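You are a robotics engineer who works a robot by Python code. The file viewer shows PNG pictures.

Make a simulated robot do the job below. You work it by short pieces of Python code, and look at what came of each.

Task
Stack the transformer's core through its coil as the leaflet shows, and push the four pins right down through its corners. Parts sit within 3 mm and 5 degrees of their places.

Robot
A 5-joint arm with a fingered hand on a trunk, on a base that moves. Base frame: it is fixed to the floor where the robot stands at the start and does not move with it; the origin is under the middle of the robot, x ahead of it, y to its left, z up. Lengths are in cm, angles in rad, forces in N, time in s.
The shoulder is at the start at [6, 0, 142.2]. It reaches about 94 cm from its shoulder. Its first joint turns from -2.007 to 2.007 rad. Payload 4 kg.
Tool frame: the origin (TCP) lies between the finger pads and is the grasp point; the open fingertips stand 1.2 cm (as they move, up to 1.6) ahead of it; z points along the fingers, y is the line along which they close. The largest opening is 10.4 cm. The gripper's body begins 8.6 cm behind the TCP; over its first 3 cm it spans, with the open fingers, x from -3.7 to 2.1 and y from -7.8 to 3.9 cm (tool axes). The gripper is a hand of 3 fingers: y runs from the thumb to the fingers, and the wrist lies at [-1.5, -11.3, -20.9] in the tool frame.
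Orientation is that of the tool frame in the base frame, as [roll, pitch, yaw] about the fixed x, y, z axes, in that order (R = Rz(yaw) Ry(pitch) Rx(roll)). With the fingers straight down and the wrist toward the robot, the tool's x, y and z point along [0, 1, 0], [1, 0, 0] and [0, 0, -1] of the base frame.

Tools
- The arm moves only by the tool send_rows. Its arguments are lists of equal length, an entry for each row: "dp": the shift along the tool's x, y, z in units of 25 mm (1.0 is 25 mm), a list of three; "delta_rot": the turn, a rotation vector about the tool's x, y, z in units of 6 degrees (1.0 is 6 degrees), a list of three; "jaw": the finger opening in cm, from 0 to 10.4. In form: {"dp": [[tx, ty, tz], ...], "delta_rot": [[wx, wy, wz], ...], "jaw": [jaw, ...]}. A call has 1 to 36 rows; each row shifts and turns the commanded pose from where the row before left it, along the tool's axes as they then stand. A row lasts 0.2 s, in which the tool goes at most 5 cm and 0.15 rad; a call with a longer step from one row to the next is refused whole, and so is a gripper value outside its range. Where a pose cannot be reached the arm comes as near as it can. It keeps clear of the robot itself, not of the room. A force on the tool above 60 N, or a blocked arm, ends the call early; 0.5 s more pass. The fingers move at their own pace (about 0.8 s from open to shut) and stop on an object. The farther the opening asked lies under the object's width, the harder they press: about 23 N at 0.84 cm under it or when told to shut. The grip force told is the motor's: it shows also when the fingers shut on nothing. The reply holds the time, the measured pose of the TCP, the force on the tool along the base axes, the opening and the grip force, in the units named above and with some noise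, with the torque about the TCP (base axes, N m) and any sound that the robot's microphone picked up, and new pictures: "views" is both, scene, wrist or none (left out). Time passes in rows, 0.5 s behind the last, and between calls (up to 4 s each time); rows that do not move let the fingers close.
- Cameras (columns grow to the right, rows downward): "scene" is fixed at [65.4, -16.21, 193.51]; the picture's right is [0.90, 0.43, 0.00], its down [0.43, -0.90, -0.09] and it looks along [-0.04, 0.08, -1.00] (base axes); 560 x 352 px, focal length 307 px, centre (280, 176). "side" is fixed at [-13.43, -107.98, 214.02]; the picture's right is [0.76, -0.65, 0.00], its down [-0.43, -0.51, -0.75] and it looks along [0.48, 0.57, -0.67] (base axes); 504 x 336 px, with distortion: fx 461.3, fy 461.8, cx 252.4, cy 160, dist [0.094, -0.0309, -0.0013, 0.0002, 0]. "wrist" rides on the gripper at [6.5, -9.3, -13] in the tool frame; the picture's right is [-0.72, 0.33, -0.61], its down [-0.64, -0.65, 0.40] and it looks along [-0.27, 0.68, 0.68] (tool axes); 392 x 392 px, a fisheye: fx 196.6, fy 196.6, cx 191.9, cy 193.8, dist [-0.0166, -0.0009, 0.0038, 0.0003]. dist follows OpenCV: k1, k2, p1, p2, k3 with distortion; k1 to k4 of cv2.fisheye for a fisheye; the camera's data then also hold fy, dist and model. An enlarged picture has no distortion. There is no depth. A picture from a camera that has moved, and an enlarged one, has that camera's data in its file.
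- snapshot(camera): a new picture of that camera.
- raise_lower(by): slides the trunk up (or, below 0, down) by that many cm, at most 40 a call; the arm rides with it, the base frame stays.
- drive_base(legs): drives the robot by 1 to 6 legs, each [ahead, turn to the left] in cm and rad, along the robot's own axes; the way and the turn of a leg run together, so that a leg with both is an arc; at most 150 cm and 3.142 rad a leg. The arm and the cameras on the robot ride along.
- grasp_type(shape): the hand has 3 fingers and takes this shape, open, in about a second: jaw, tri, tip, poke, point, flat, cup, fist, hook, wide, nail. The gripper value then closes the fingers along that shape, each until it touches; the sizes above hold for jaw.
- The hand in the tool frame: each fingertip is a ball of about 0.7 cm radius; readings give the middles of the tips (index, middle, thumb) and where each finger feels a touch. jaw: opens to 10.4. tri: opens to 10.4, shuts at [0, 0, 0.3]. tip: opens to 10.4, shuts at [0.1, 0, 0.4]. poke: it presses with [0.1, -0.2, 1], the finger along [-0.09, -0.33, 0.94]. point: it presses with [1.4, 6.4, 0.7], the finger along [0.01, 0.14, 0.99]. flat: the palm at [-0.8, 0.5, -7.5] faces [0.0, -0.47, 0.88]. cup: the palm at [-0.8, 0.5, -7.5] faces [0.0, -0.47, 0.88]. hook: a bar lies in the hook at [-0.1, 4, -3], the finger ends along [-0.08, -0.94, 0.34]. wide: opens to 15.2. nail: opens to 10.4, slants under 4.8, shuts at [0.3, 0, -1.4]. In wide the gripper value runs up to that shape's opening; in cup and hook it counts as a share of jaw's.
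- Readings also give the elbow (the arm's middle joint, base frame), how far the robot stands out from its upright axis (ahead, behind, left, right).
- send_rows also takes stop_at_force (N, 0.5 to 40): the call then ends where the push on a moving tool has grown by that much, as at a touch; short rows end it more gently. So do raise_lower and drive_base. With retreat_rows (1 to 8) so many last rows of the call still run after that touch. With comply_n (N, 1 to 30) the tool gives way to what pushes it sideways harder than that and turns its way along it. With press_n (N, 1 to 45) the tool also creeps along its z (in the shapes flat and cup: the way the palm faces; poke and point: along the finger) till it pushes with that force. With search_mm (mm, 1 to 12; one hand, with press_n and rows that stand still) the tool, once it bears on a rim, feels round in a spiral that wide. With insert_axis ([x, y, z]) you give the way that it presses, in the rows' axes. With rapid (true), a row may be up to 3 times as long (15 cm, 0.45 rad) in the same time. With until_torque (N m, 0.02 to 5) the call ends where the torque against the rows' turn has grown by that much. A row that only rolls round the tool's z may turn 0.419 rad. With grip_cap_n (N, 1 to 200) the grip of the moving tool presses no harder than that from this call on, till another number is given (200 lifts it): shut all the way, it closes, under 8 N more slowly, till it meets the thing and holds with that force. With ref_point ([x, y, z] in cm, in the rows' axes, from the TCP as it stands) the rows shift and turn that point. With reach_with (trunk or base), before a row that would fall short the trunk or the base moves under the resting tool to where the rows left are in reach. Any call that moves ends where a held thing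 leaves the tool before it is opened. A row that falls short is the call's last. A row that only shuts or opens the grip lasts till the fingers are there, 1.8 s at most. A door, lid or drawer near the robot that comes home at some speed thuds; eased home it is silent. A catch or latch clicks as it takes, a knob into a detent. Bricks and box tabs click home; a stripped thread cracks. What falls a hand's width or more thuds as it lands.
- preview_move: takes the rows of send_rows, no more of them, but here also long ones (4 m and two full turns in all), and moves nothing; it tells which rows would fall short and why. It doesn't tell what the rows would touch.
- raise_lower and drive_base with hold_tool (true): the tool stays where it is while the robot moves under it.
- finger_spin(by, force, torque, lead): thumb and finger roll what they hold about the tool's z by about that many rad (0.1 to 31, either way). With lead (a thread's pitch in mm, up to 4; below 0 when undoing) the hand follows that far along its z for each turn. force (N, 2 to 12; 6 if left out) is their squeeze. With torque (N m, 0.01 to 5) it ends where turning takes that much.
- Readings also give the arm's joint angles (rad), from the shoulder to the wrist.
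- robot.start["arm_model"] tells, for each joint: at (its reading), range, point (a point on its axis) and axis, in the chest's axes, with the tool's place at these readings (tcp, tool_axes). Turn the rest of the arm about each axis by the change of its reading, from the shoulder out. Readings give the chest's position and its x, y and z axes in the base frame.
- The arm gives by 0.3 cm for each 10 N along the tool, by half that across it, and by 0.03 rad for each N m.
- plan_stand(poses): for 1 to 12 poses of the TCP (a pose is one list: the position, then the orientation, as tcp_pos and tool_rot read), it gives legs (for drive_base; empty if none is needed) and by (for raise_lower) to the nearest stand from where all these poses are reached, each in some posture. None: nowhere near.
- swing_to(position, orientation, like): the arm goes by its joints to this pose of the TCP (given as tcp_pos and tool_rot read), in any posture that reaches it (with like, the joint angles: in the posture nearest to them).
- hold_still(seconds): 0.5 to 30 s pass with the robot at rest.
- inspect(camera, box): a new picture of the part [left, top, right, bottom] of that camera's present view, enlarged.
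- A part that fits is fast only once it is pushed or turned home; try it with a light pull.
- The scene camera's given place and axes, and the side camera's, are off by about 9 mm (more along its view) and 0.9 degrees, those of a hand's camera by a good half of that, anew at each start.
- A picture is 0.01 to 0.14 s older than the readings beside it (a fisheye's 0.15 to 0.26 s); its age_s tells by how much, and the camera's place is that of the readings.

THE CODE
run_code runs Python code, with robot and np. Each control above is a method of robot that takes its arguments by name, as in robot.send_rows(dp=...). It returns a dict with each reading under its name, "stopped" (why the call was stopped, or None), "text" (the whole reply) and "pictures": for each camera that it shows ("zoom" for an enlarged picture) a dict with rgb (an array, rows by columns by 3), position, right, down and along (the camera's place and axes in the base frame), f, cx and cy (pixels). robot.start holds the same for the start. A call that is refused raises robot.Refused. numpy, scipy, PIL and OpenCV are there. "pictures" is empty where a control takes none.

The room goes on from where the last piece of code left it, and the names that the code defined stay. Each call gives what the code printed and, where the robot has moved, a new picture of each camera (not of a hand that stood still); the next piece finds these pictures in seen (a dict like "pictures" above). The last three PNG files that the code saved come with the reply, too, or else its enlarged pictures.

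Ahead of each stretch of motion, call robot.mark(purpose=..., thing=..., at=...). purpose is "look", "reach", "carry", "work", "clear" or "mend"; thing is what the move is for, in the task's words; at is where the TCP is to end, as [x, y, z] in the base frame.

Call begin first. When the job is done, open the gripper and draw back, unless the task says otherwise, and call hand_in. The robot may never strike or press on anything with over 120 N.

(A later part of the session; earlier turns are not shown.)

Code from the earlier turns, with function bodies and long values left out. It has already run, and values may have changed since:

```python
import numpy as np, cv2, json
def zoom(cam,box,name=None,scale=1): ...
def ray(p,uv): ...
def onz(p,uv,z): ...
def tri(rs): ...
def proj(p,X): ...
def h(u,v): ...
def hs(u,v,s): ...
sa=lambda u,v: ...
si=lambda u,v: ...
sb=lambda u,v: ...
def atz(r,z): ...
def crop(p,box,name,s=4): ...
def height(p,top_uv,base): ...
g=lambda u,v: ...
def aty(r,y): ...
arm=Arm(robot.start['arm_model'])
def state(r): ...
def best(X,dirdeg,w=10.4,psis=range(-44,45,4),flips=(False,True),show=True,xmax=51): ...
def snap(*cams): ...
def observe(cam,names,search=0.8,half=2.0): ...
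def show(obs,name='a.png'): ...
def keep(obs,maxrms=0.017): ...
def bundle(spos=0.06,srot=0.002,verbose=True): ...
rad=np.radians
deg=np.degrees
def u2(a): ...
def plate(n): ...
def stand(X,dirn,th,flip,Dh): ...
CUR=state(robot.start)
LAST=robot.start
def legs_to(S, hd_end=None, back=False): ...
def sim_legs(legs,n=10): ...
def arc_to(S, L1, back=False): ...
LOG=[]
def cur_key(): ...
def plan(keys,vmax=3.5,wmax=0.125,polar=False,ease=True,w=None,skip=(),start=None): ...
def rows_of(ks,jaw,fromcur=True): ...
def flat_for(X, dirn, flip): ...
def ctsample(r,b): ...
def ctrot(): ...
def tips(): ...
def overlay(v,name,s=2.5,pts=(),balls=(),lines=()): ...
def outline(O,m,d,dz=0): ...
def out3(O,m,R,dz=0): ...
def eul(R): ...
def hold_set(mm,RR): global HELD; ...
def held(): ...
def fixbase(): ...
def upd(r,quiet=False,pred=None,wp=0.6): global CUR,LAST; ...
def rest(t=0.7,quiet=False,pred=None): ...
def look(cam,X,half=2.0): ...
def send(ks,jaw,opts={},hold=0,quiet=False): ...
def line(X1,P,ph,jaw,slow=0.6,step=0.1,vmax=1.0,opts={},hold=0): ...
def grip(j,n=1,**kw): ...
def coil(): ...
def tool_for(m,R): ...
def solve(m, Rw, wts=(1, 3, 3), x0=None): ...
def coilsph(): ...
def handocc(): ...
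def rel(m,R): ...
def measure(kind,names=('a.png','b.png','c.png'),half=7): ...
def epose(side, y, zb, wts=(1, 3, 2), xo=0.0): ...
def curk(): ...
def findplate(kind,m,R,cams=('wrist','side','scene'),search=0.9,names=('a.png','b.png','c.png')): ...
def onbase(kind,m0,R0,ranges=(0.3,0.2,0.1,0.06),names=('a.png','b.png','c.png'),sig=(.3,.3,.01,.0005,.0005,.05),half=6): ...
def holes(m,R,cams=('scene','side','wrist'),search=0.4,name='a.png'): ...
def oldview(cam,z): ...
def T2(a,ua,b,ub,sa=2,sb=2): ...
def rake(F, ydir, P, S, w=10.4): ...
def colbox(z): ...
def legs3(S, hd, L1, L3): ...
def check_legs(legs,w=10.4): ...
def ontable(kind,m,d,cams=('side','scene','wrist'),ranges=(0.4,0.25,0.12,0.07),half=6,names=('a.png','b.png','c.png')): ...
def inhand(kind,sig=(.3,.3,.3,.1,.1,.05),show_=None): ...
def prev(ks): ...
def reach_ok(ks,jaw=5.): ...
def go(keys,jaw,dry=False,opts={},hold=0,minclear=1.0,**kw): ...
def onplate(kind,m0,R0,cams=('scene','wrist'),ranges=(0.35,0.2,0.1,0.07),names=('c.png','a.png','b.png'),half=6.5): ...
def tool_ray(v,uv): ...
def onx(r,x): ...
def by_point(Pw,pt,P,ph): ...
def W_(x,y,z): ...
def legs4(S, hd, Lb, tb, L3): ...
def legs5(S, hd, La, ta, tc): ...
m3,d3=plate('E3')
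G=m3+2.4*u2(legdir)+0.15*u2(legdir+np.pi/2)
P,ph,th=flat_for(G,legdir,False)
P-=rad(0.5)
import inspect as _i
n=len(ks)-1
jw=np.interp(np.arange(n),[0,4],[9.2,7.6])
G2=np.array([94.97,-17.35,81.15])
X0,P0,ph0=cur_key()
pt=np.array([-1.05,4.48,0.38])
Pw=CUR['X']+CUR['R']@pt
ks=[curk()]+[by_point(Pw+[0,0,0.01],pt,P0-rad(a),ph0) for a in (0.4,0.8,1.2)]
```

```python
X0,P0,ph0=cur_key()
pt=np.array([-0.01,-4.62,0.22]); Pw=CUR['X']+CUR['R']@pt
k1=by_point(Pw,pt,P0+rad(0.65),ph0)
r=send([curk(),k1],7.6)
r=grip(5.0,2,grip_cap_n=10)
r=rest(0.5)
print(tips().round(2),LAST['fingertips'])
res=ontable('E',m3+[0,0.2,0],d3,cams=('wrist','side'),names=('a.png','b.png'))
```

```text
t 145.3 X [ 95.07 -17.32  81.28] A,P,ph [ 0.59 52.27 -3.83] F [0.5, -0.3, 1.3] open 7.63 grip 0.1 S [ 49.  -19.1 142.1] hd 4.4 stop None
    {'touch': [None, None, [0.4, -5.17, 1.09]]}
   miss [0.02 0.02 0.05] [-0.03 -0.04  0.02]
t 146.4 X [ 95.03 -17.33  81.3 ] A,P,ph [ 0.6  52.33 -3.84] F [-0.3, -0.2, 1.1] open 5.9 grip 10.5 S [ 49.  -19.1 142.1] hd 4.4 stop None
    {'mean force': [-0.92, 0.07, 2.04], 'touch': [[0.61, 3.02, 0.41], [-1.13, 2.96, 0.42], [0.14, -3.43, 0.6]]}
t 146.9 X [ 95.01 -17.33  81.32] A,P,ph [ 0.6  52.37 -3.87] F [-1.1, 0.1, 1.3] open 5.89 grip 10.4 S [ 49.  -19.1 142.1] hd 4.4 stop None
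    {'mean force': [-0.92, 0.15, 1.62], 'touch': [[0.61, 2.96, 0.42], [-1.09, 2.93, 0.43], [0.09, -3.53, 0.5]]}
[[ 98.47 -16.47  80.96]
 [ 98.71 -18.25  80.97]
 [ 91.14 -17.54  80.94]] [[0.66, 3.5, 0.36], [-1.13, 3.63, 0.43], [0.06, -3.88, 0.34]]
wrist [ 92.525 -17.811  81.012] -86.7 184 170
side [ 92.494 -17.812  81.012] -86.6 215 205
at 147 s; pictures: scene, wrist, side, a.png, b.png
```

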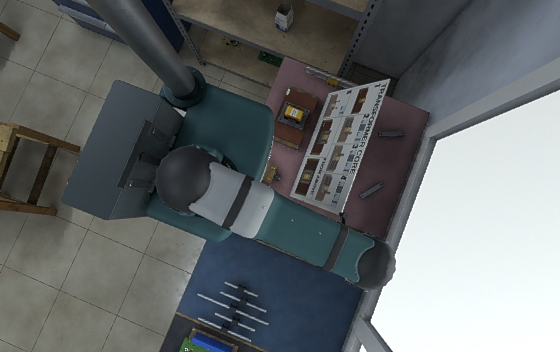

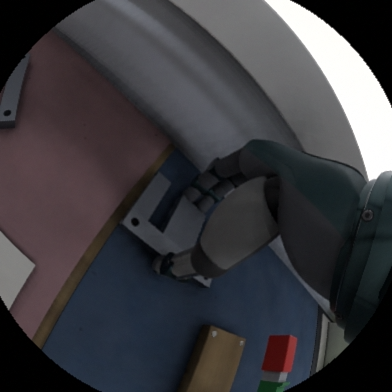

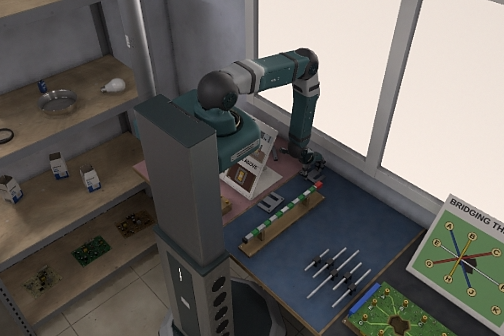

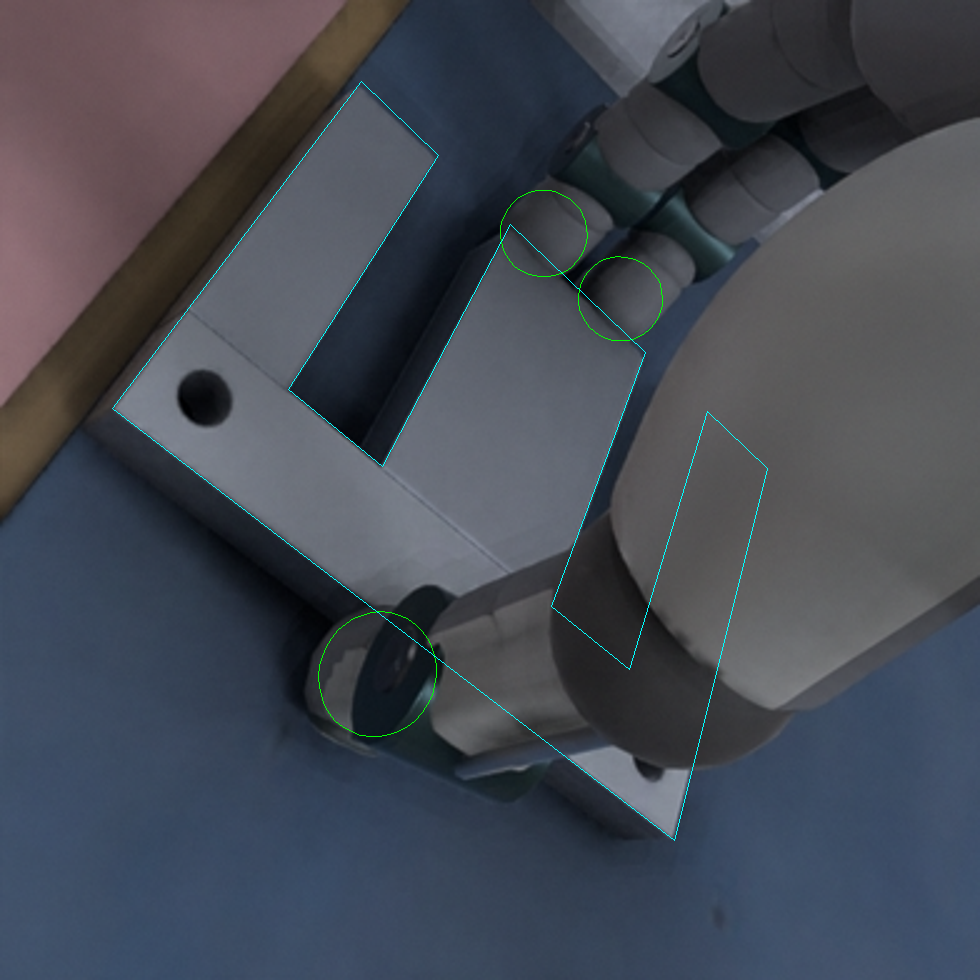

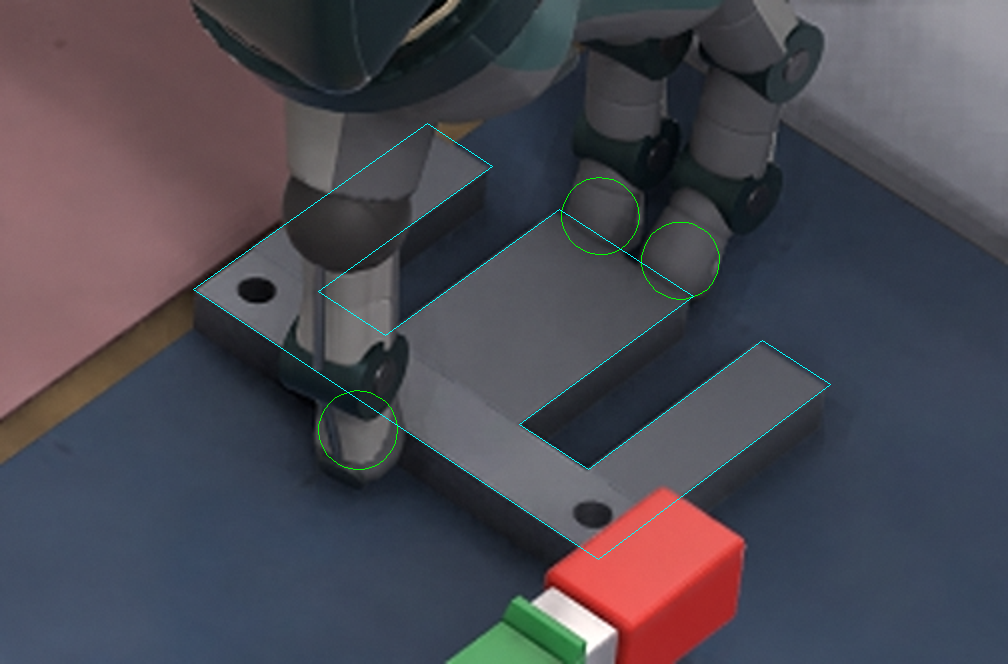

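```python
mE=res['wrist'][0]; hold_set(mE,Rz(res['wrist'][1]))
print('HELD',HELD[0].round(3))
robot.mark(purpose='carry',thing='third E plate of the core',at=[50.5,-44.0,81.3])
X0,P0,ph0=cur_key()
ks=[curk()]+[arm.ik(X0+np.array([-0.1*f,-0.3*f*f,1.6*f]),P0,ph0,CUR['S'],CUR['hd']) for f in (0.15,0.4,0.7,1.0)]
r=send(ks,5.0)
a,b=inhand('E')
r=rest(1.0)
a,b=inhand('E',show_='a.png')
```

```text
HELD [-0.303 -2.513  0.293]
t 148.3 X [ 94.94 -17.64  82.92] A,P,ph [ 0.23 52.35 -3.88] F [0.5, -0.1, -3.3] open 5.8 grip 10.1 S [ 49.1 -19.1 142.1] hd 4.4 stop None
    {'touch': [[0.54, 3.07, 0.42], [-0.97, 3.13, 0.67], [-0.03, -3.33, 0.28]]}
   miss [ 0.14 -0.02  0.03] [-0.01 -0.03 -0.01]
in tool [-0.31  -2.463  0.406] [  0.31   4.54 -87.09] [ 4.55 -0.05 -0.03] 175 tips [[0.66, 3.5, 0.36], [-1.13, 3.63, 0.43], [-0.05, -3.75, 0.32]]
t 149.3 X [ 94.97 -17.65  82.93] A,P,ph [ 0.19 52.32 -3.9 ] F [0.7, 0.5, -0.1] open 4.77 grip 0.2 S [ 49.  -19.1 142.1] hd 4.4 stop None
    {'mean force': [-0.07, 0.16, -0.87]}
in tool [-0.287 -2.686  0.103] [  3.66   2.12 -84.5 ] [ 2.4  -3.44  2.52] 41 tips [[0.61, 3.1, 0.38], [-1.1, 3.18, 0.38], [0.08, -3.36, 0.41]]
at 149 s; pictures: scene, wrist, side, a.png
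```

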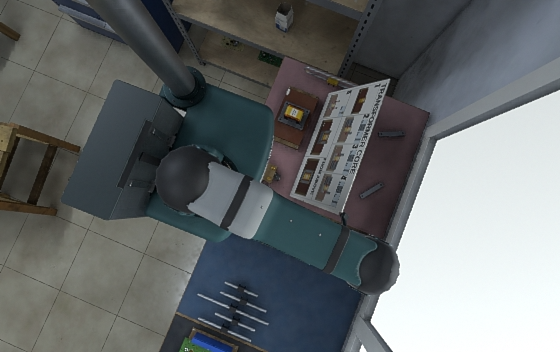

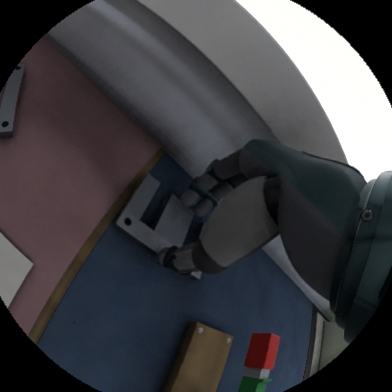

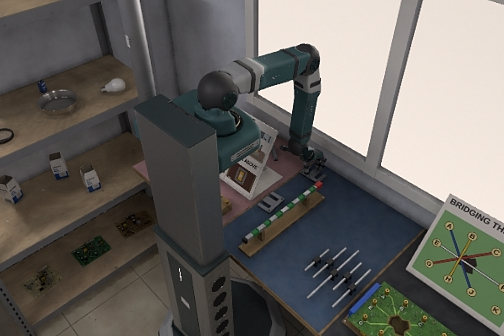

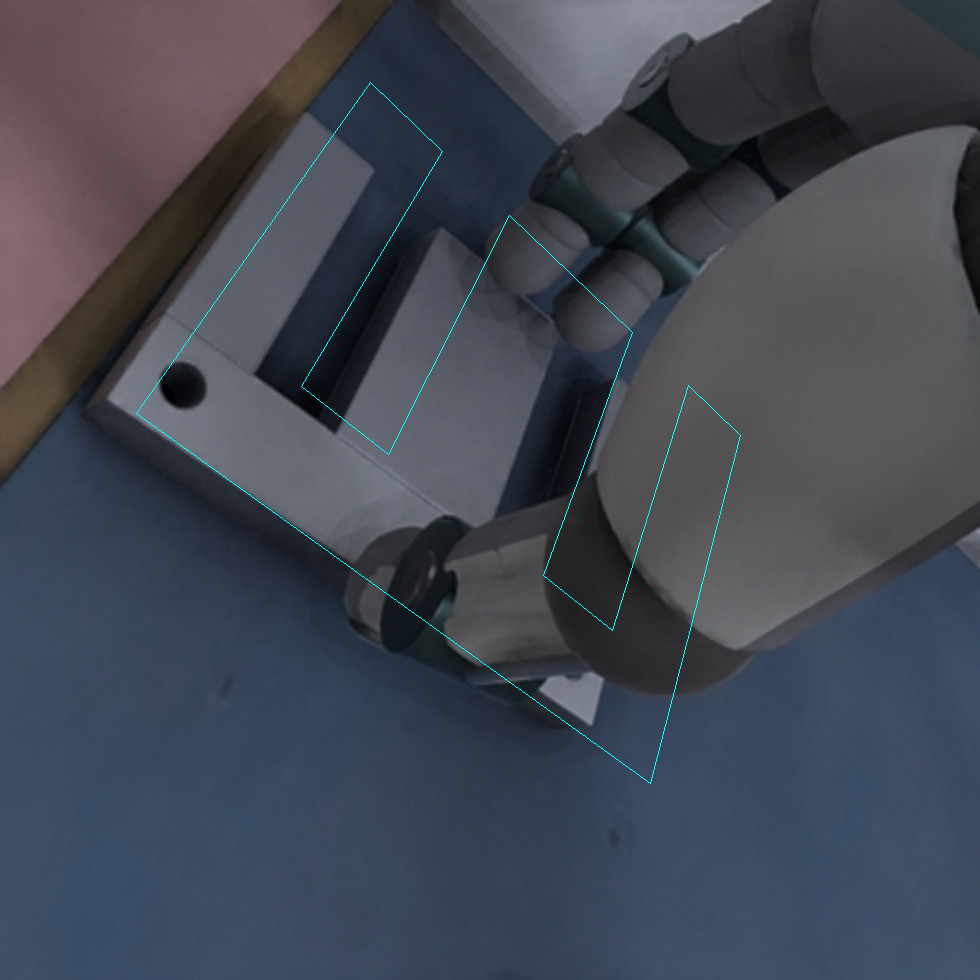

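```python
import re
print(LOG[-1])
print(len(LOG))
for i,t in enumerate(LOG):
    if 'touch' in t:
        tm=re.search(r'time[^0-9]*([0-9.]+)',t); 
        print(i,re.sub(r'\s+',' ',' | '.join(l for l in t.split('\n') if any(k in l for k in ('touch',)))[:700]))
```

```text
time: 149.3
tcp_pos: [94.98, -17.7, 82.95]
tool_rot: [3.131, 0.042, 1.627]
wrist_force: [0.7, 0.5, -0.1]
mean force: [-0.07, 0.16, -0.87]
wrist_torque: [-0.02, 0.01, 0.01]
opening: 4.77
grasp_force: 0.2
shape: jaw
fingertips: [[0.61, 3.1, 0.38], [-1.1, 3.18, 0.38], [0.08, -3.36, 0.41]]
joint angles: [0.075, 1.539, 0.0, 1.696, 0.0, -0.752, -0.068]
elbow: [83.12, -19.03, 139.37]
trunk travel left (down, up): [-93.5, 5.5]
robot x, y, heading: [43.12, -19.55, 0.081]
stands out: [58.5, 28.6, 32.6, 32.6]
chest position: [43.06, -19.56, 142.11]
chest axes: [[0.997, 0.0773, 0.0], [-0.0773, 0.997, -0.0001], [0.0, 0.0001, 1.0]]
88
7 touch: [-, [-1.53, 6.28, 1.09], -]
8 touch: [-, [-1.4, 6.19, 1.11], -]
9 touch: [-, [-1.56, 6.16, 1.21], -]
10 touch: [[0.64, 4.86, 0.44], [-1.2, 5.03, 0.59], [0.04, -4.8, 0.13]]
11 touch: [[0.56, 4.86, 0.49], [-1.26, 5.13, 0.72], [-0.01, -4.83, 0.22]]
12 touch: [[0.58, 4.78, 0.42], [-1.13, 4.8, 0.35], [0.02, -4.85, 0.13]]
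13 touch: [[0.53, 4.8, 0.35], [-1.11, 4.8, 0.4], [0.03, -4.85, 0.15]]
14 touch: [[0.53, 4.8, 0.35], [-1.11, 4.8, 0.4], [0.03, -4.85, 0.15]]
15 touch: [[0.6, 4.8, 0.4], [-1.11, 4.74, 0.41], [-0.03, -4.82, 0.18]]
16 touch: [[0.6, 4.75, 0.45], [-1.09, 4.75, 0.39], [0.04, -4.8, 0.19]]
17 touch: [[0.58, 4.76, 0.37], [-1.15, 4.85, 0.41], [-0.02, -4.73, 0.2]]
18 touch: [[0.59, 4.66, 0.43], [-1.11, 4.64, 0.44], [-0.12, -4.9, 0.38]]
19 touch: [[0.58, 4.7, 0.47], [-1.09, 4.65, 0.35], [0.0, -4.89, 0.39]]
20 touch: [[0.52, 4.44, 0.54], [-1.13, 4.48, 0.54], [-0.57, -4.96, 1.13]]
21 touch: [[0.63, 4.47, 0.43], [-1.18, 4.41, 0.46], [-0.29, -4.91, 1.12]]
25 touch: [-, [-1.18, 5.85, 1.16], [-0.16, -6.0, 0.93]]
26 touch: [-, [-1.18, 5.9, 1.15], [-0.18, -5.99, 0.92]]
27 touch: [[0.6, 4.8, 0.29], [-1.14, 6.02, 1.13], [0.05, -4.91, 0.16]]
28 touch: [[0.53, 4.77, 0.31], [-1.25, 5.94, 1.21], [-0.01, -5.0, 0.25]]
29 touch: [[0.58, 4.95, 0.34], [-1.27, 5.97, 1.22], [0.02, -4.79, 0.14]]
30 touch: [[0.66, 4.87, 0.29], [-1.31, 6.04, 1.19], [-0.03, -4.75, 0.12]]
31 touch: [[0.54, 4.8, 0.35], [-1.04, 4.84, 0.41], [0.06, -4.83, -0.06]]
32 touch: [[0.68, 4.8, 0.29], [-1.08, 4.84, 0.46], [0.03, -4.76, 0.08]]
33 touch: [[0.64, 4.91, 0.34], [-1.1, 4.84, 0.36], [0.0, -4.8, -0.07]]
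34 touch: [[0.58, 4.78, 0.31], [-1.18, 4.84, 0.41], [-0.04, -4.76, 0.0]]
35 touch: [[0.61, 4.78, 0.43], [-1.34, 5.13, 0.75], [0.05, -4.74, 0.03]]
36 touch: [[0.54, 4.77, 0.33], [-1.24, 5.12, 0.83], [0.12, -4.84, 0.12]]
44 touch: [[1.01, 2.63, 1.21], -, -]
45 touch: [[1.06, 2.65, 1.25], -, -]
46 touch: [[0.6, 0.83, 0.12], -, [0.15, -0.63, 0.21]]
47 touch: [[0.69, 0.75, 0.29], -, [0.33, -1.43, 0.87]]
53 touch: [[0.66, 1.7, -0.74], -, -]
54 touch: [[0.59, 1.73, -0.7], -, -]
55 touch: [[0.53, 1.85, -0.58], -, -]
56 touch: [[0.4, 0.66, -1.02], -, [0.19, -1.02, -1.26]]
57 touch: [[0.18, 0.61, -1.18], -, [0.13, -1.01, -1.3]]
58 touch: [[-0.01, 0.58, -1.11], -, [0.24, -1.01, -1.18]]
59 touch: [[0.1, 0.63, -1.12], -, [0.15, -1.0, -1.27]]
60 touch: [[0.04, 0.59, -1.07], -, [0.2, -1.04, -1.2]]
61 touch: [[0.2, 0.66, -1.1], -, [0.18, -0.92, -1.16]]
62 touch: [[0.18, 0.73, -1.07], -, [0.11, -0.94, -1.14]]
63 touch: [[0.08, 0.76, -1.12], -, [0.08, -0.97, -1.04]]
64 touch: [[0.06, 0.72, -1.16], -, [0.12, -0.9, -1.12]]
65 touch: [[0.08, 0.68, -1.13], -, [0.04, -0.88, -1.23]]
66 touch: [[0.09, 0.65, -1.11], -, [0.12, -0.91, -1.21]]
67 touch: [-, -, [0.85, -1.7, -0.72]]
70 touch: [[0.2, 4.5, -0.39], -, -]
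71 touch: [[0.17, 4.49, -0.38], -, -]
72 touch: [[0.44, 4.4, -0.14], -, -]
74 touch: [[0.28, 4.43, -0.08], -, -]
75 touch: [[0.2, 4.46, -0.09], -, -]
81 touch: [-, [-0.64, 4.56, 1.15], -]
82 touch: [-, -, [0.41, -5.18, 1.11]]
83 touch: [-, -, [0.4, -5.17, 1.09]]
84 touch: [[0.61, 3.02, 0.41], [-1.13, 2.96, 0.42], [0.14, -3.43, 0.6]]
85 touch: [[0.61, 2.96, 0.42], [-1.09, 2.93, 0.43], [0.09, -3.53, 0.5]]
86 touch: [[0.54, 3.07, 0.42], [-0.97, 3.13, 0.67], [-0.03, -3.33, 0.28]]
at 149 s; pictures: none, as the robot has not moved
```

```python
for i in list(range(7,37))+list(range(44,68)):
    d=dict(l.split(': ',1) for l in LOG[i].split('\n') if ': ' in l)
    print(i,d['time'],d['tcp_pos'],d['opening'],d['grasp_force'],d['fingertips'].replace(' ',''),str(d.get('touch')).replace(' ',''),d.get('mean force',d['wrist_force']))
```

```text
35],[-0.07,-5.94,0.17]] [-,[-1.4,6.19,1.11],-] [0.16, -0.31, 0.36]
9 21.0 [73.51, -40.92, 81.47] 10.35 0.0 [[0.61,5.86,0.25],[-1.08,5.85,0.35],[-0.07,-5.94,0.17]] [-,[-1.56,6.16,1.21],-] [0.0, 0.8, -0.3]
10 22.1 [73.51, -40.92, 81.52] 9.19 20.9 [[0.63,5.22,0.38],[-1.12,5.37,0.44],[0.04,-5.36,0.31]] [[0.64,4.86,0.44],[-1.2,5.03,0.59],[0.04,-4.8,0.13]] [-0.8, 0.06, 0.83]
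11 22.9 [73.48, -40.81, 81.45] 9.19 18.6 [[0.63,5.22,0.38],[-1.12,5.37,0.44],[0.04,-5.36,0.31]] [[0.56,4.86,0.49],[-1.26,5.13,0.72],[-0.01,-4.83,0.22]] [-0.81, -0.16, 1.76]
12 24.7 [73.49, -40.87, 87.42] 9.2 18.6 [[0.63,5.22,0.38],[-1.12,5.37,0.44],[0.04,-5.36,0.31]] [[0.58,4.78,0.42],[-1.13,4.8,0.35],[0.02,-4.85,0.13]] [0.2, -0.2, -3.5]
13 25.5 [73.47, -40.87, 87.4] 9.2 18.5 [[0.63,5.22,0.38],[-1.12,5.37,0.44],[0.04,-5.36,0.31]] [[0.53,4.8,0.35],[-1.11,4.8,0.4],[0.03,-4.85,0.15]] [-0.03, 0.23, -3.63]
14 25.5 [73.47, -40.87, 87.4] 9.2 18.5 [[0.63,5.22,0.38],[-1.12,5.37,0.44],[0.04,-5.36,0.31]] [[0.53,4.8,0.35],[-1.11,4.8,0.4],[0.03,-4.85,0.15]] [-0.03, 0.23, -3.63]
15 26.9 [71.95, -39.06, 96.22] 9.2 18.2 [[0.63,5.22,0.38],[-1.12,5.37,0.44],[0.04,-5.36,0.31]] [[0.6,4.8,0.4],[-1.11,4.74,0.41],[-0.03,-4.82,0.18]] [0.6, 0.3, -3.8]
16 27.6 [71.97, -39.09, 96.17] 9.2 18.4 [[0.63,5.22,0.38],[-1.12,5.37,0.44],[0.04,-5.36,0.31]] [[0.6,4.75,0.45],[-1.09,4.75,0.39],[0.04,-4.8,0.19]] [0.27, 0.14, -3.57]
17 31.4 [28.17, 8.34, 95.99] 9.19 18.7 [[0.63,5.22,0.38],[-1.12,5.37,0.44],[0.04,-5.36,0.31]] [[0.58,4.76,0.37],[-1.15,4.85,0.41],[-0.02,-4.73,0.2]] [0.3, 0.5, -2.7]
18 38.3 [54.4, 21.65, 85.72] 9.12 16.5 [[0.59,5.12,0.4],[-1.11,5.21,0.48],[-0.15,-5.44,0.3]] [[0.59,4.66,0.43],[-1.11,4.64,0.44],[-0.12,-4.9,0.38]] [0.8, 0.7, -2.9]
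19 39.0 [54.39, 21.63, 85.73] 9.06 17.2 [[0.59,5.12,0.4],[-1.11,5.21,0.48],[0.01,-5.4,0.32]] [[0.58,4.7,0.47],[-1.09,4.65,0.35],[0.0,-4.89,0.39]] [-0.18, -0.14, -3.46]
20 41.3 [54.41, 20.79, 85.17] 8.86 18.9 [[0.6,4.78,0.53],[-1.08,4.9,0.4],[-0.04,-4.67,0.31]] [[0.52,4.44,0.54],[-1.13,4.48,0.54],[-0.57,-4.96,1.13]] [2.3, -0.2, 4.1]
21 42.0 [54.37, 20.79, 85.16] 8.86 10.1 [[0.63,4.93,0.46],[-1.13,5.04,0.45],[0.02,-4.56,0.44]] [[0.63,4.47,0.43],[-1.18,4.41,0.46],[-0.29,-4.91,1.12]] [3.03, 0.05, 4.32]
22 44.6 [53.91, 20.69, 84.91] 10.26 0.2 [[0.58,5.8,0.29],[-0.97,5.94,0.37],[0.05,-6.01,0.17]] None [0.5, 0.5, 0.7]
23 45.3 [53.92, 20.69, 84.91] 10.2 0.2 [[0.58,5.8,0.29],[-0.97,5.94,0.37],[0.02,-5.94,0.2]] None [0.07, 0.05, -0.08]
24 45.3 [53.92, 20.69, 84.91] 10.2 0.2 [[0.58,5.8,0.29],[-0.97,5.94,0.37],[0.02,-5.94,0.2]] None [0.07, 0.05, -0.08]
25 46.9 [54.21, 20.95, 84.28] 10.2 0.1 [[0.58,5.8,0.29],[-0.97,5.94,0.37],[0.02,-5.94,0.2]] [-,[-1.18,5.85,1.16],[-0.16,-6.0,0.93]] [-0.3, 0.2, 0.4]
26 47.4 [54.2, 20.94, 84.27] 10.26 0.0 [[0.58,5.8,0.29],[-0.97,5.94,0.37],[0.02,-5.94,0.2]] [-,[-1.18,5.9,1.15],[-0.18,-5.99,0.92]] [0.27, 0.16, 1.19]
27 48.3 [54.24, 20.98, 84.32] 9.58 9.8 [[0.59,5.37,0.39],[-1.08,5.74,0.41],[-0.03,-5.34,0.36]] [[0.6,4.8,0.29],[-1.14,6.02,1.13],[0.05,-4.91,0.16]] [0.7, -0.14, 1.33]
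28 48.8 [54.12, 21.1, 84.26] 9.5 10.3 [[0.64,5.35,0.32],[-1.07,5.72,0.42],[-0.03,-5.34,0.36]] [[0.53,4.77,0.31],[-1.25,5.94,1.21],[-0.01,-5.0,0.25]] [2.2, -0.19, 2.3]
29 49.4 [54.1, 21.09, 84.29] 9.5 9.8 [[0.64,5.35,0.32],[-1.08,5.75,0.38],[0.02,-5.28,0.28]] [[0.58,4.95,0.34],[-1.27,5.97,1.22],[0.02,-4.79,0.14]] [4.1, 0.2, -3.0]
30 50.0 [54.09, 21.1, 84.3] 9.5 9.5 [[0.65,5.41,0.43],[-1.08,5.75,0.38],[0.02,-5.28,0.28]] [[0.66,4.87,0.29],[-1.31,6.04,1.19],[-0.03,-4.75,0.12]] [4.17, 0.2, -2.82]
31 50.9 [54.02, 21.24, 84.69] 9.31 10.1 [[0.57,5.3,0.39],[-1.07,5.41,0.43],[-0.04,-5.4,0.3]] [[0.54,4.8,0.35],[-1.04,4.84,0.41],[0.06,-4.83,-0.06]] [0.0, 0.3, -4.2]
32 51.5 [54.05, 21.25, 84.73] 9.3 10.1 [[0.57,5.3,0.39],[-1.07,5.41,0.43],[-0.04,-5.4,0.3]] [[0.68,4.8,0.29],[-1.08,4.84,0.46],[0.03,-4.76,0.08]] [0.46, 0.28, -2.92]
33 55.7 [54.51, 16.64, 84.44] 9.26 10.2 [[0.57,5.3,0.39],[-1.07,5.41,0.43],[-0.08,-5.4,0.28]] [[0.64,4.91,0.34],[-1.1,4.84,0.36],[0.0,-4.8,-0.07]] [-0.3, -0.2, -2.3]
34 56.3 [54.51, 16.64, 84.43] 9.26 10.4 [[0.57,5.3,0.39],[-1.07,5.41,0.43],[-0.08,-5.4,0.28]] [[0.58,4.78,0.31],[-1.18,4.84,0.41],[-0.04,-4.76,0.0]] [0.21, 0.11, -3.34]
35 57.8 [54.46, 16.41, 84.47] 9.2 10.4 [[0.59,5.18,0.42],[-1.07,5.41,0.43],[-0.08,-5.37,0.36]] [[0.61,4.78,0.43],[-1.34,5.13,0.75],[0.05,-4.74,0.03]] [0.3, -0.1, -2.5]
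36 58.4 [54.46, 16.41, 84.46] 9.2 9.9 [[0.59,5.18,0.42],[-1.07,5.41,0.43],[-0.08,-5.37,0.36]] [[0.54,4.77,0.33],[-1.24,5.12,0.83],[0.12,-4.84,0.12]] [-0.01, -0.41, -2.38]
44 75.5 [95.56, -34.87, 81.5] 3.66 0.1 [[0.6,2.49,0.41],[-1.14,2.46,0.42],[-0.06,-2.58,0.29]] [[1.01,2.63,1.21],-,-] [-0.4, 0.7, 2.8]
45 76.0 [95.55, -34.85, 81.51] 3.62 0.1 [[0.6,2.49,0.41],[-1.14,2.46,0.42],[-0.06,-2.58,0.29]] [[1.06,2.65,1.25],-,-] [0.03, 0.18, 2.11]
46 76.8 [95.44, -35.0, 81.44] 2.67 6.7 [[0.62,1.49,0.21],[-1.15,1.93,0.31],[0.09,-1.38,0.17]] [[0.6,0.83,0.12],-,[0.15,-0.63,0.21]] [-0.6, -0.3, 0.6]
47 77.7 [95.51, -34.91, 81.61] 1.88 4.1 [[0.6,1.41,0.4],[-1.08,1.66,0.41],[0.03,-1.52,0.17]] [[0.69,0.75,0.29],-,[0.33,-1.43,0.87]] [-0.44, 0.5, 1.49]
48 79.0 [95.55, -34.82, 82.65] 0.93 5.3 [[0.65,1.02,0.32],[-1.06,1.13,0.45],[0.11,-1.05,0.16]] None [0.0, 0.6, 0.3]
49 79.6 [95.55, -34.82, 82.65] 0.33 0.0 [[0.59,0.88,0.39],[-1.15,0.8,0.42],[0.02,-1.01,0.24]] None [-0.14, 0.29, -0.43]
50 80.5 [95.55, -34.82, 82.65] 9.59 0.1 [[0.09,5.57,0.33],[-0.88,-0.35,-4.74],[0.02,-5.77,0.18]] None [0.5, -0.5, -0.1]
51 82.6 [95.55, -34.82, 82.65] 2.88 0.1 [[0.18,2.02,-1.38],[-0.88,-0.35,-4.74],[0.14,-2.28,-1.48]] None [0.02, -0.22, 0.08]
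52 83.1 [95.55, -34.82, 82.65] 2.74 0.1 [[0.27,2.07,-1.41],[-0.88,-0.35,-4.74],[0.14,-2.28,-1.48]] None [0.13, -0.24, -0.27]
53 86.9 [95.68, -35.24, 79.72] 2.77 0.0 [[0.27,2.07,-1.41],[-0.88,-0.35,-4.74],[0.14,-2.28,-1.48]] [[0.66,1.7,-0.74],-,-] [-0.2, -0.7, 1.5]
54 87.4 [95.69, -35.23, 79.74] 2.75 0.1 [[0.27,2.07,-1.41],[-0.88,-0.35,-4.74],[0.14,-2.28,-1.48]] [[0.59,1.73,-0.7],-,-] [-0.69, -0.67, 2.08]
55 88.1 [95.69, -35.27, 79.72] 2.69 0.1 [[0.17,2.13,-1.36],[-0.88,-0.35,-4.74],[0.14,-2.28,-1.48]] [[0.53,1.85,-0.58],-,-] [0.0, 1.1, 3.4]
56 91.2 [95.73, -35.29, 79.67] 1.18 6.7 [[0.22,1.15,-1.42],[-0.97,-0.26,-5.94],[0.33,-1.65,-1.54]] [[0.4,0.66,-1.02],-,[0.19,-1.02,-1.26]] [-0.86, 0.51, 3.02]
57 92.5 [95.73, -35.3, 81.65] 1.09 8.1 [[0.39,1.16,-1.29],[-0.87,-0.38,-5.72],[0.33,-1.65,-1.54]] [[0.18,0.61,-1.18],-,[0.13,-1.01,-1.3]] [0.1, 0.6, -1.4]
58 93.1 [95.74, -35.31, 81.64] 1.01 7.9 [[0.39,1.16,-1.29],[-0.85,-0.21,-5.75],[0.32,-1.51,-1.48]] [[-0.01,0.58,-1.11],-,[0.24,-1.01,-1.18]] [0.18, 0.18, -0.98]
59 94.1 [95.75, -35.31, 81.64] 1.01 7.9 [[0.39,1.16,-1.29],[-0.85,-0.21,-5.75],[0.32,-1.51,-1.48]] [[0.1,0.63,-1.12],-,[0.15,-1.0,-1.27]] [0.11, 0.23, -1.1]
60 95.1 [95.75, -35.31, 81.64] 1.01 8.0 [[0.39,1.16,-1.29],[-0.85,-0.21,-5.75],[0.32,-1.51,-1.48]] [[0.04,0.59,-1.07],-,[0.2,-1.04,-1.2]] [-0.25, -0.27, -1.16]
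61 98.6 [67.09, -19.51, 92.83] 1.0 7.7 [[0.39,1.16,-1.29],[-0.85,-0.21,-5.75],[0.32,-1.51,-1.48]] [[0.2,0.66,-1.1],-,[0.18,-0.92,-1.16]] [0.5, 0.7, -1.7]
62 99.3 [67.08, -19.61, 92.85] 1.02 7.7 [[0.42,1.19,-1.31],[-0.85,-0.21,-5.75],[0.2,-1.5,-1.47]] [[0.18,0.73,-1.07],-,[0.11,-0.94,-1.14]] [0.24, 0.33, -0.96]
63 102.8 [55.55, 7.42, 83.76] 1.02 8.1 [[0.42,1.19,-1.31],[-0.85,-0.21,-5.75],[0.2,-1.5,-1.47]] [[0.08,0.76,-1.12],-,[0.08,-0.97,-1.04]] [-0.2, -0.4, -1.4]
64 103.5 [55.53, 7.43, 83.8] 1.02 8.0 [[0.42,1.19,-1.31],[-0.85,-0.21,-5.75],[0.2,-1.5,-1.47]] [[0.06,0.72,-1.16],-,[0.12,-0.9,-1.12]] [-0.26, 0.19, -1.33]
65 105.4 [55.62, 7.57, 82.78] 1.0 7.7 [[0.28,1.09,-1.21],[-0.85,-0.21,-5.75],[0.33,-1.44,-1.48]] [[0.08,0.68,-1.13],-,[0.04,-0.88,-1.23]] [0.2, 0.5, 1.3]
66 105.9 [55.61, 7.57, 82.78] 1.0 7.3 [[0.28,1.09,-1.21],[-0.85,-0.21,-5.75],[0.33,-1.44,-1.48]] [[0.09,0.65,-1.11],-,[0.12,-0.91,-1.21]] [0.49, -0.11, 0.52]
67 107.0 [55.61, 7.56, 82.77] 2.17 0.1 [[0.37,1.67,-1.35],[-0.85,-0.21,-5.75],[0.32,-2.17,-1.39]] [-,-,[0.85,-1.7,-0.72]] [0.15, -0.01, 0.7]
at 149 s; pictures: none, as the robot has not moved
```

```python
res=ontable('E',np.array([92.5,-18.0,81.01]),d3,cams=('side','wrist'),names=('a.png',None),ranges=(0.6,0.4,0.25,0.12,0.07))
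v1=look('side',np.array([90,-28,84.]),12); v2=look('wrist',np.array([88,-28,82.]),10)
def gridlines(xs,ys,z=80.1):
    L=[np.linspace([x,ys[0],z],[x,ys[-1],z],20) for x in xs]+[np.linspace([xs[0],y,z],[xs[-1],y,z],20) for y in ys]
    return L
overlay(v1,'b.png',2,lines=gridlines([85,90,95,100],[-35,-30,-25,-20]))
overlay(v2,'c.png',2.5,lines=gridlines([85,90,95,100],[-35,-30,-25,-20]))
print([n for n in dir(v1) if not n.startswith('_')])
```

```text
side [ 92.1   -18.053  81.01 ] -83.82 159 132
wrist [ 92.672 -17.976  81.013] -83.76 166 133
['Q', 'Rg', 'c', 'cam', 'f', 'og', 'onz', 'pose', 'proj', 'ray', 'rgb']
at 149 s; pictures: a.png, b.png, c.png
```

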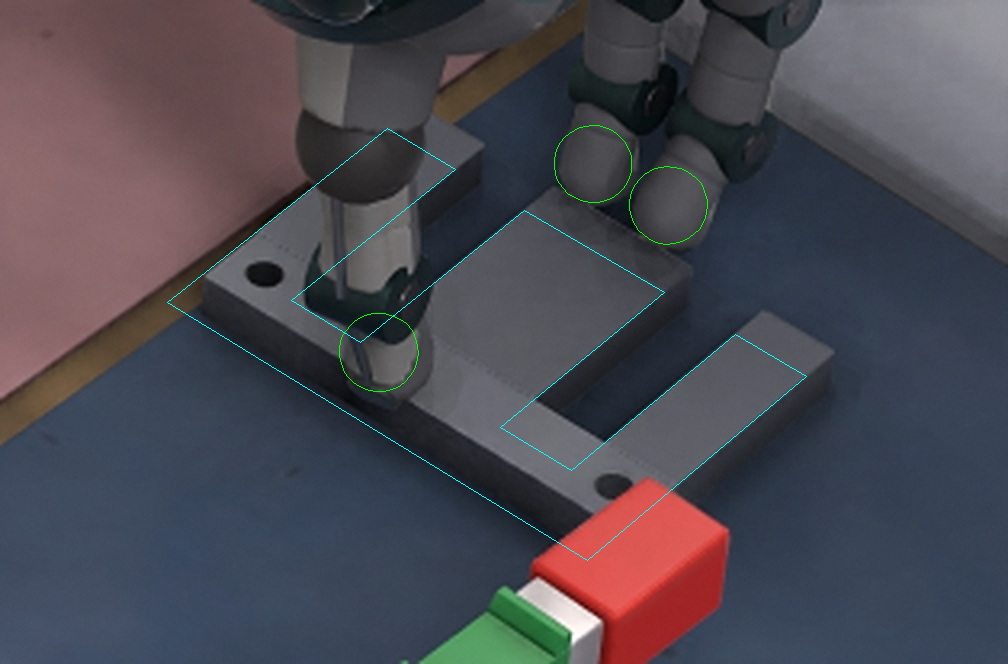

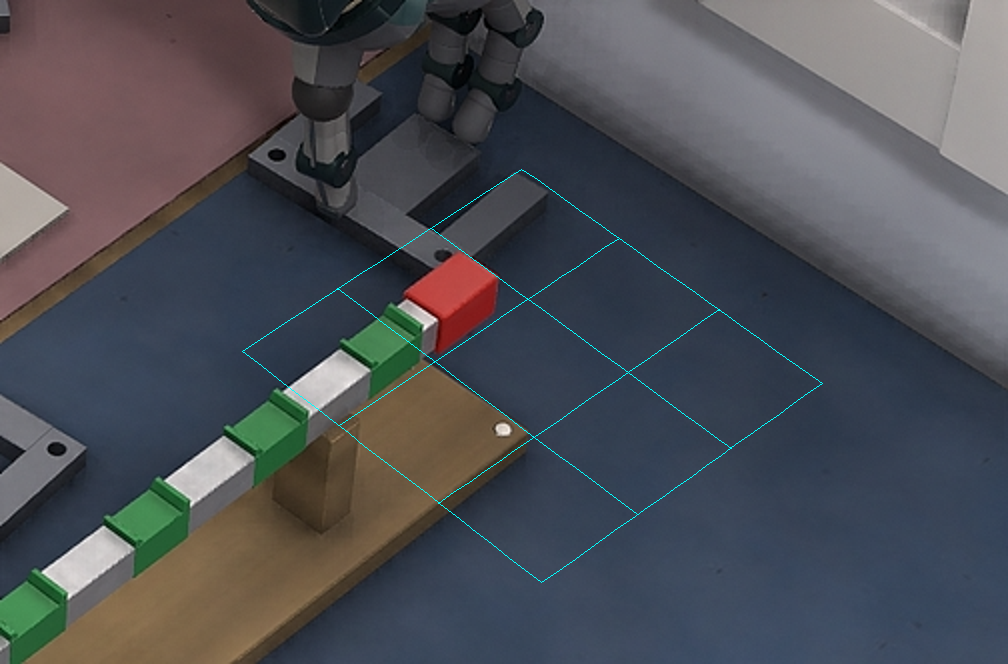

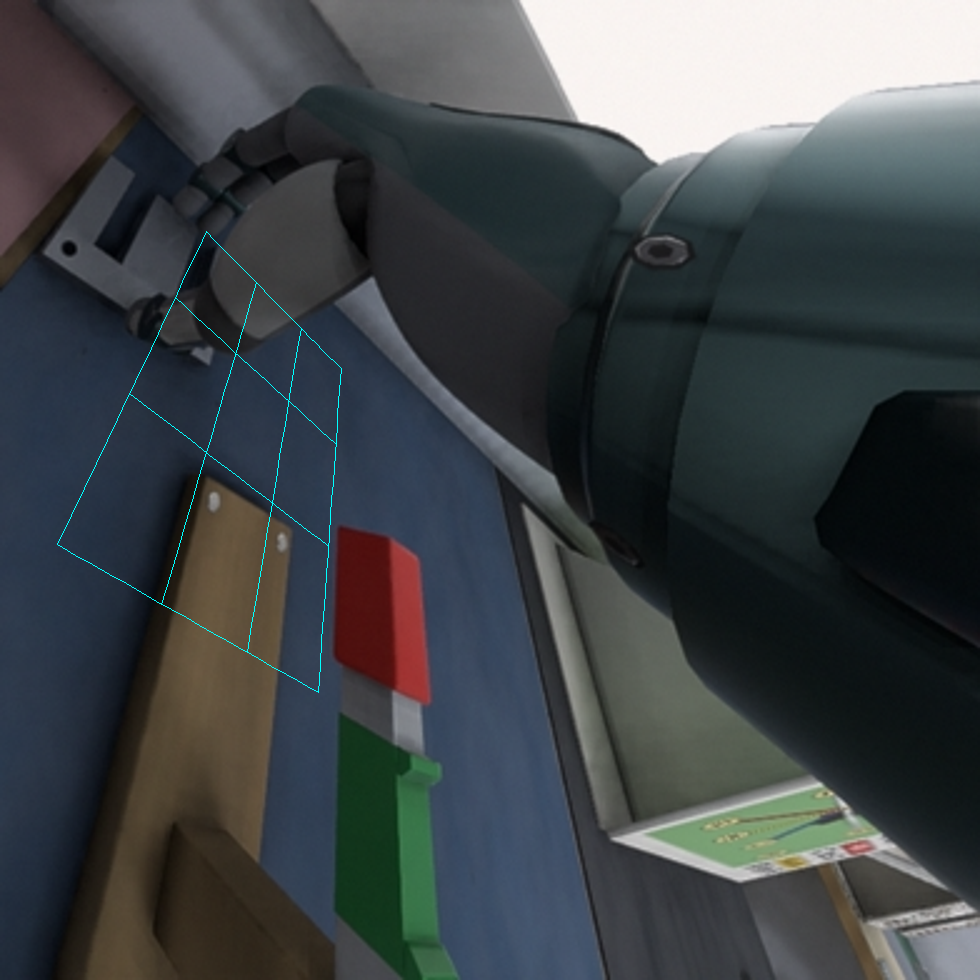

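```python
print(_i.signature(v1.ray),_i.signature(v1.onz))
def tri(*obs):
    A=np.zeros((3,3)); b=np.zeros(3); RR=[]
    for v,u,s in obs:
        o,_=v.pose(); X=v.onz(np.array(u)/s-0.5,80.); d=(X-o)/np.linalg.norm(X-o); M=np.eye(3)-np.outer(d,d); A+=M; b+=M@o; RR.append((M,o))
    X=np.linalg.solve(A,b); return X.round(2),[round(float(np.linalg.norm(M@(X-o))),2) for M,o in RR]
for a,b in (((458,251),(388,536)),((497,277),(417,553)),((404,294),(393,692)),((438,319),(431,705)),((527,436),(292,527))):
    print(tri((v1,a,2),(v2,b,2.5)))
res=ontable('E',np.array([92.8,-17.95,81.01]),rad(-83.8),cams=('side','wrist'),names=('a.png','b.png'),ranges=(0.25,0.12,0.07))
```

```text
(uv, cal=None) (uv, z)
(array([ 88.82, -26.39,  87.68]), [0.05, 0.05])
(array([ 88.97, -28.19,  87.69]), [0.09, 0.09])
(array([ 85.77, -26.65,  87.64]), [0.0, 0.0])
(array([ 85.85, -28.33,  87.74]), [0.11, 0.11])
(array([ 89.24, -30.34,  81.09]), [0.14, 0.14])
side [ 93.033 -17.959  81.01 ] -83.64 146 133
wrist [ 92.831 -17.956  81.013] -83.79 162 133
at 149 s; pictures: a.png, b.png
```

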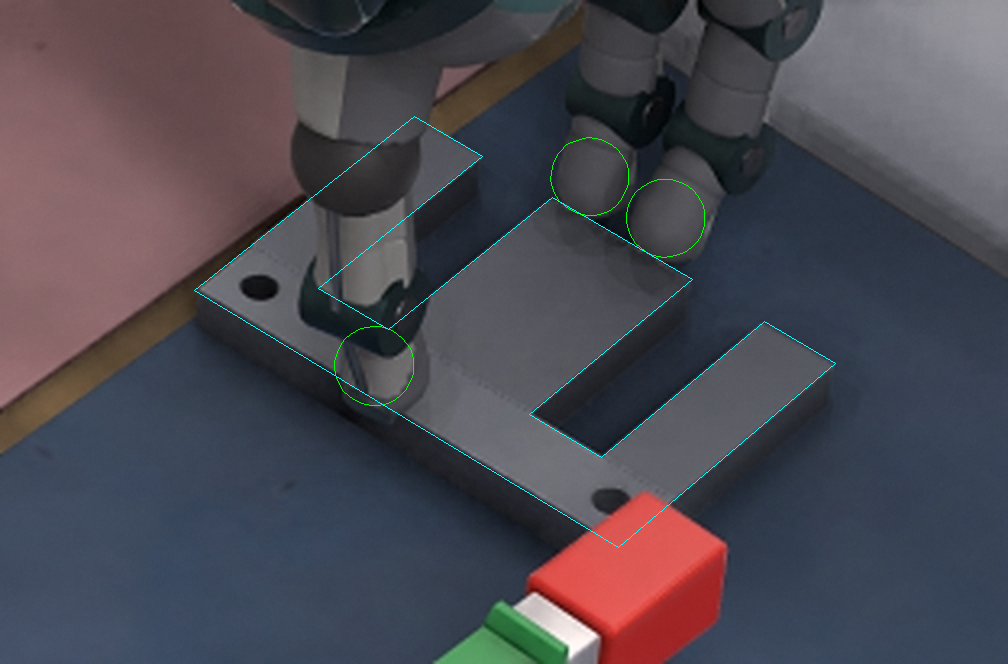

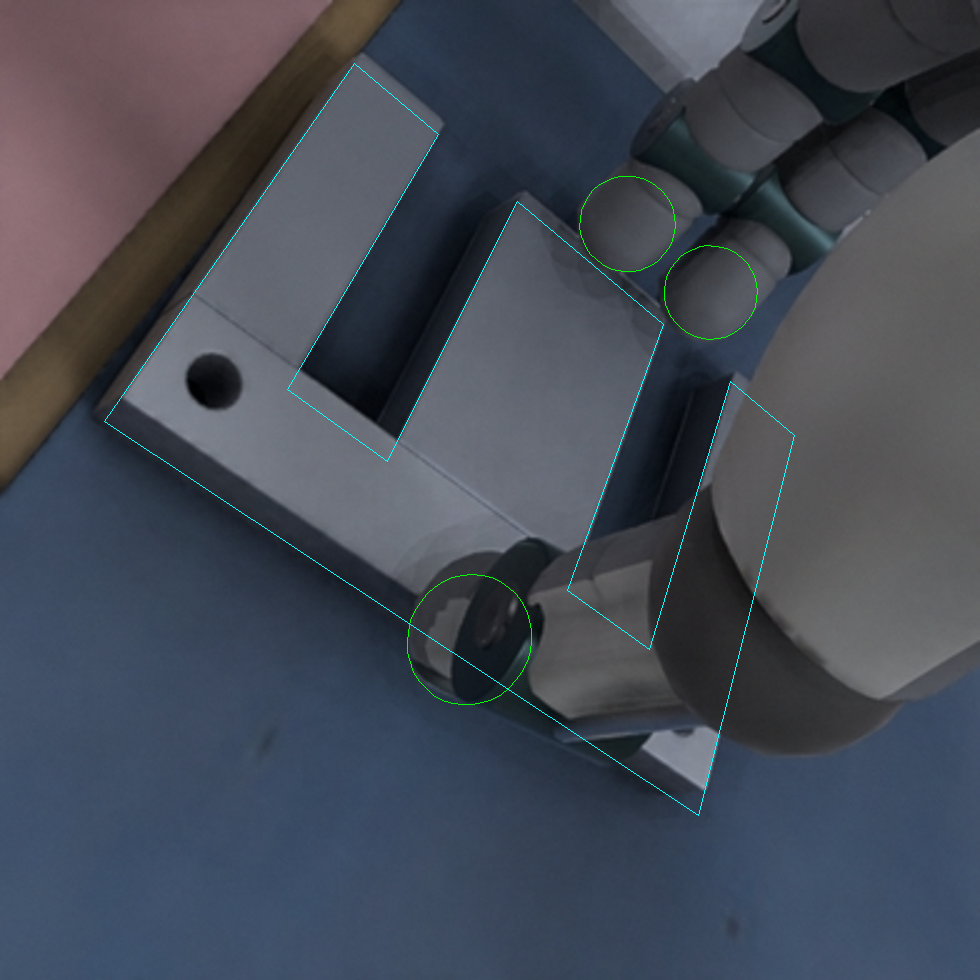

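```python
ENV['rail']=((68.4,-28.5,83.9),ENV['rail'][1],(20.6,0.95,3.8))
m3=np.array([93.06,-17.96,81.01]); legdir=rad(6.3); d3=legdir-np.pi/2
cen=m3+2.4*u2(legdir)
P,ph,th=flat_for(cen,legdir,False); print(deg([P,ph,th]))
P=P-rad(0.5)
G=cen+0.2*u2(legdir+np.pi/2)*0+0.05*u2(legdir); G[2]=81.3
path=[(96.0,-21.5),(97.0,-27),(97.2,-32),(94.5,-38.5),(87,-41.3),(76,-41.8),(62,-42.2),(51.3,-42.5)]
Pf,phf=P,ph
ks,info=plan([((x,y,81.3),Pf,phf) for x,y in path],vmax=1.6,w=6.4,start=(G,P,ph)); print(info)
for k in ks[::2]: print(k['X'].round(1),round(float(deg(k['A']))),clear(k,6.4),clear(k,6.4,('frame','wall')),clear(k,6.4,('frame','wall','rail')),k['q'].round(2))
```

```text
[52.771 -7.36  -4.441]
{'n': 42, 'ok': True, 'clear': (0.7, 'frame'), 'zmin': np.float64(81.3), 'Dmax': np.float64(55.6), 'q': array([ 1.6 ,  1.78,  0.  ,  2.08,  0.  , -1.37, -0.13])}
[ 95.5 -17.7  81.3] 0 (1.6, 'frame') (3.2, 'leaflet') (3.2, 'leaflet') [ 0.07  1.59  0.    1.63  0.   -0.73 -0.13]
[ 95.8 -20.1  81.3] -2 (1.4, 'frame') (3.9, 'leaflet') (3.9, 'leaflet') [ 0.12  1.59  0.    1.62  0.   -0.72 -0.13]
[ 96.3 -23.2  81.3] -6 (1.1, 'frame') (2.8, 'rail') (5.6, 'leaflet') [ 0.19  1.59  0.    1.6   0.   -0.7  -0.13]
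[ 96.9 -26.3  81.3] -10 (0.7, 'frame') (2.2, 'rail') (7.7, 'leaflet') [ 0.25  1.59  0.    1.57  0.   -0.68 -0.13]
[ 97.1 -29.5  81.3] -13 (0.7, 'frame') (2.1, 'rail') (9.9, 'leaflet') [ 0.31  1.59  0.    1.54  0.   -0.65 -0.13]
[ 97.2 -32.7  81.3] -17 (0.8, 'frame') (2.9, 'rail') (12.2, 'leaflet') [ 0.37  1.6   0.    1.52  0.   -0.63 -0.13]
[ 96.3 -35.8  81.3] -21 (1.8, 'frame') (3.8, 'rail') (14.0, 'leaflet') [ 0.44  1.6   0.    1.52  0.   -0.63 -0.13]
[ 94.5 -38.5  81.3] -24 (3.6, 'frame') (3.8, 'rail') (14.5, 'rods') [ 0.5   1.59  0.    1.54  0.   -0.65 -0.13]
[ 91.8 -40.1  81.3] -27 (3.9, 'rail') (3.9, 'rail') (12.3, 'rods') [ 0.56  1.59  0.    1.59  0.   -0.7  -0.13]
[ 88.8 -41.   81.3] -30 (4.0, 'rail') (4.0, 'rail') (10.5, 'rods') [ 0.6   1.59  0.    1.66  0.   -0.76 -0.13]
[ 85.6 -41.4  81.3] -33 (4.0, 'rail') (4.0, 'rail') (9.1, 'rods') [ 0.65  1.59  0.    1.73  0.   -0.83 -0.13]
[ 82.4 -41.6  81.3] -35 (4.0, 'rail') (4.0, 'rail') (6.6, 'rods') [ 0.7   1.6   0.    1.79  0.   -0.91 -0.13]
[ 79.2 -41.7  81.3] -38 (3.9, 'rail') (3.9, 'rail') (4.4, 'rods') [ 0.75  1.61  0.    1.85  0.   -0.98 -0.13]
[ 76.  -41.8  81.3] -42 (3.3, 'rods') (3.3, 'rods') (3.3, 'rods') [ 0.81  1.63  0.    1.9   0.   -1.04 -0.13]
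[ 72.8 -41.9  81.3] -46 (3.2, 'rods') (3.2, 'rods') (3.2, 'rods') [ 0.87  1.65  0.    1.94  0.   -1.11 -0.13]
[ 69.7 -42.   81.3] -50 (3.1, 'rods') (3.1, 'rods') (3.1, 'rods') [ 0.95  1.67  0.    1.98  0.   -1.17 -0.13]
[ 66.5 -42.1  81.3] -55 (3.0, 'rods') (3.0, 'rods') (3.0, 'rods') [ 1.04  1.7   0.    2.01  0.   -1.22 -0.13]
[ 63.3 -42.2  81.3] -61 (2.8, 'rods') (2.8, 'rods') (2.8, 'rods') [ 1.13  1.72  0.    2.03  0.   -1.27 -0.13]
[ 60.1 -42.3  81.3] -67 (2.7, 'rods') (2.7, 'rods') (2.7, 'rods') [ 1.24  1.74  0.    2.05  0.   -1.31 -0.13]
[ 56.9 -42.3  81.3] -74 (2.6, 'rods') (2.6, 'rods') (2.6, 'rods') [ 1.37  1.76  0.    2.07  0.   -1.34 -0.13]
[ 53.7 -42.4  81.3] -81 (2.6, 'rods') (2.6, 'rods') (2.6, 'rods') [ 1.5   1.78  0.    2.07  0.   -1.37 -0.13]
[ 51.3 -42.5  81.3] -87 (2.6, 'rods') (2.6, 'rods') (2.6, 'rods') [ 1.6   1.78  0.    2.08  0.   -1.37 -0.13]
at 149 s; pictures: none, as the robot has not moved
```

```python
robot.mark(purpose='mend',thing='third E plate of the core',at=[float(x) for x in G])
G=cen+0.25*u2(legdir+np.pi/2)*0+0.05*u2(legdir); G[2]=81.2
X0,P0,ph0=cur_key()
ks=[curk()]+[arm.ik(X0+(G+[0,0,1.5]-X0)*f,P0+(P-P0)*f,ph0+(ph-ph0)*f,CUR['S'],CUR['hd']) for f in (0.3,0.7,1.0)]
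send(ks,7.6,quiet=True); print(LAST['opening'],tips().round(2))
r=line(G,P,ph,7.6,opts=dict(stop_at_force=3))
print(tips().round(2))
```

```text
7.88 [[ 99.92 -16.58  82.27]
 [100.13 -18.29  82.42]
 [ 90.92 -18.12  82.37]]
t 153.1 X [ 95.4  -17.7   81.28] A,P,ph [ 0.39 52.34 -7.36] F [-0.4, 0.2, 2.9] open 6.91 grip 6.1 S [ 49.  -19.1 142.1] hd 4.4 stop stopped in row 9: the force on the tool changed by as much as was asked; the commanded pose now lies on the row's line, as far along as the tool got
    {'touch': [[1.03, 4.27, 1.19], None, [0.22, -4.21, 1.02]]}
   miss [-0.09 -0.01  0.08] [-0.    0.06 -0.04]
[[ 99.33 -16.75  80.75]
 [ 99.65 -18.34  80.97]
 [ 91.62 -18.21  80.91]]
at 153 s; pictures: scene, wrist, side
```

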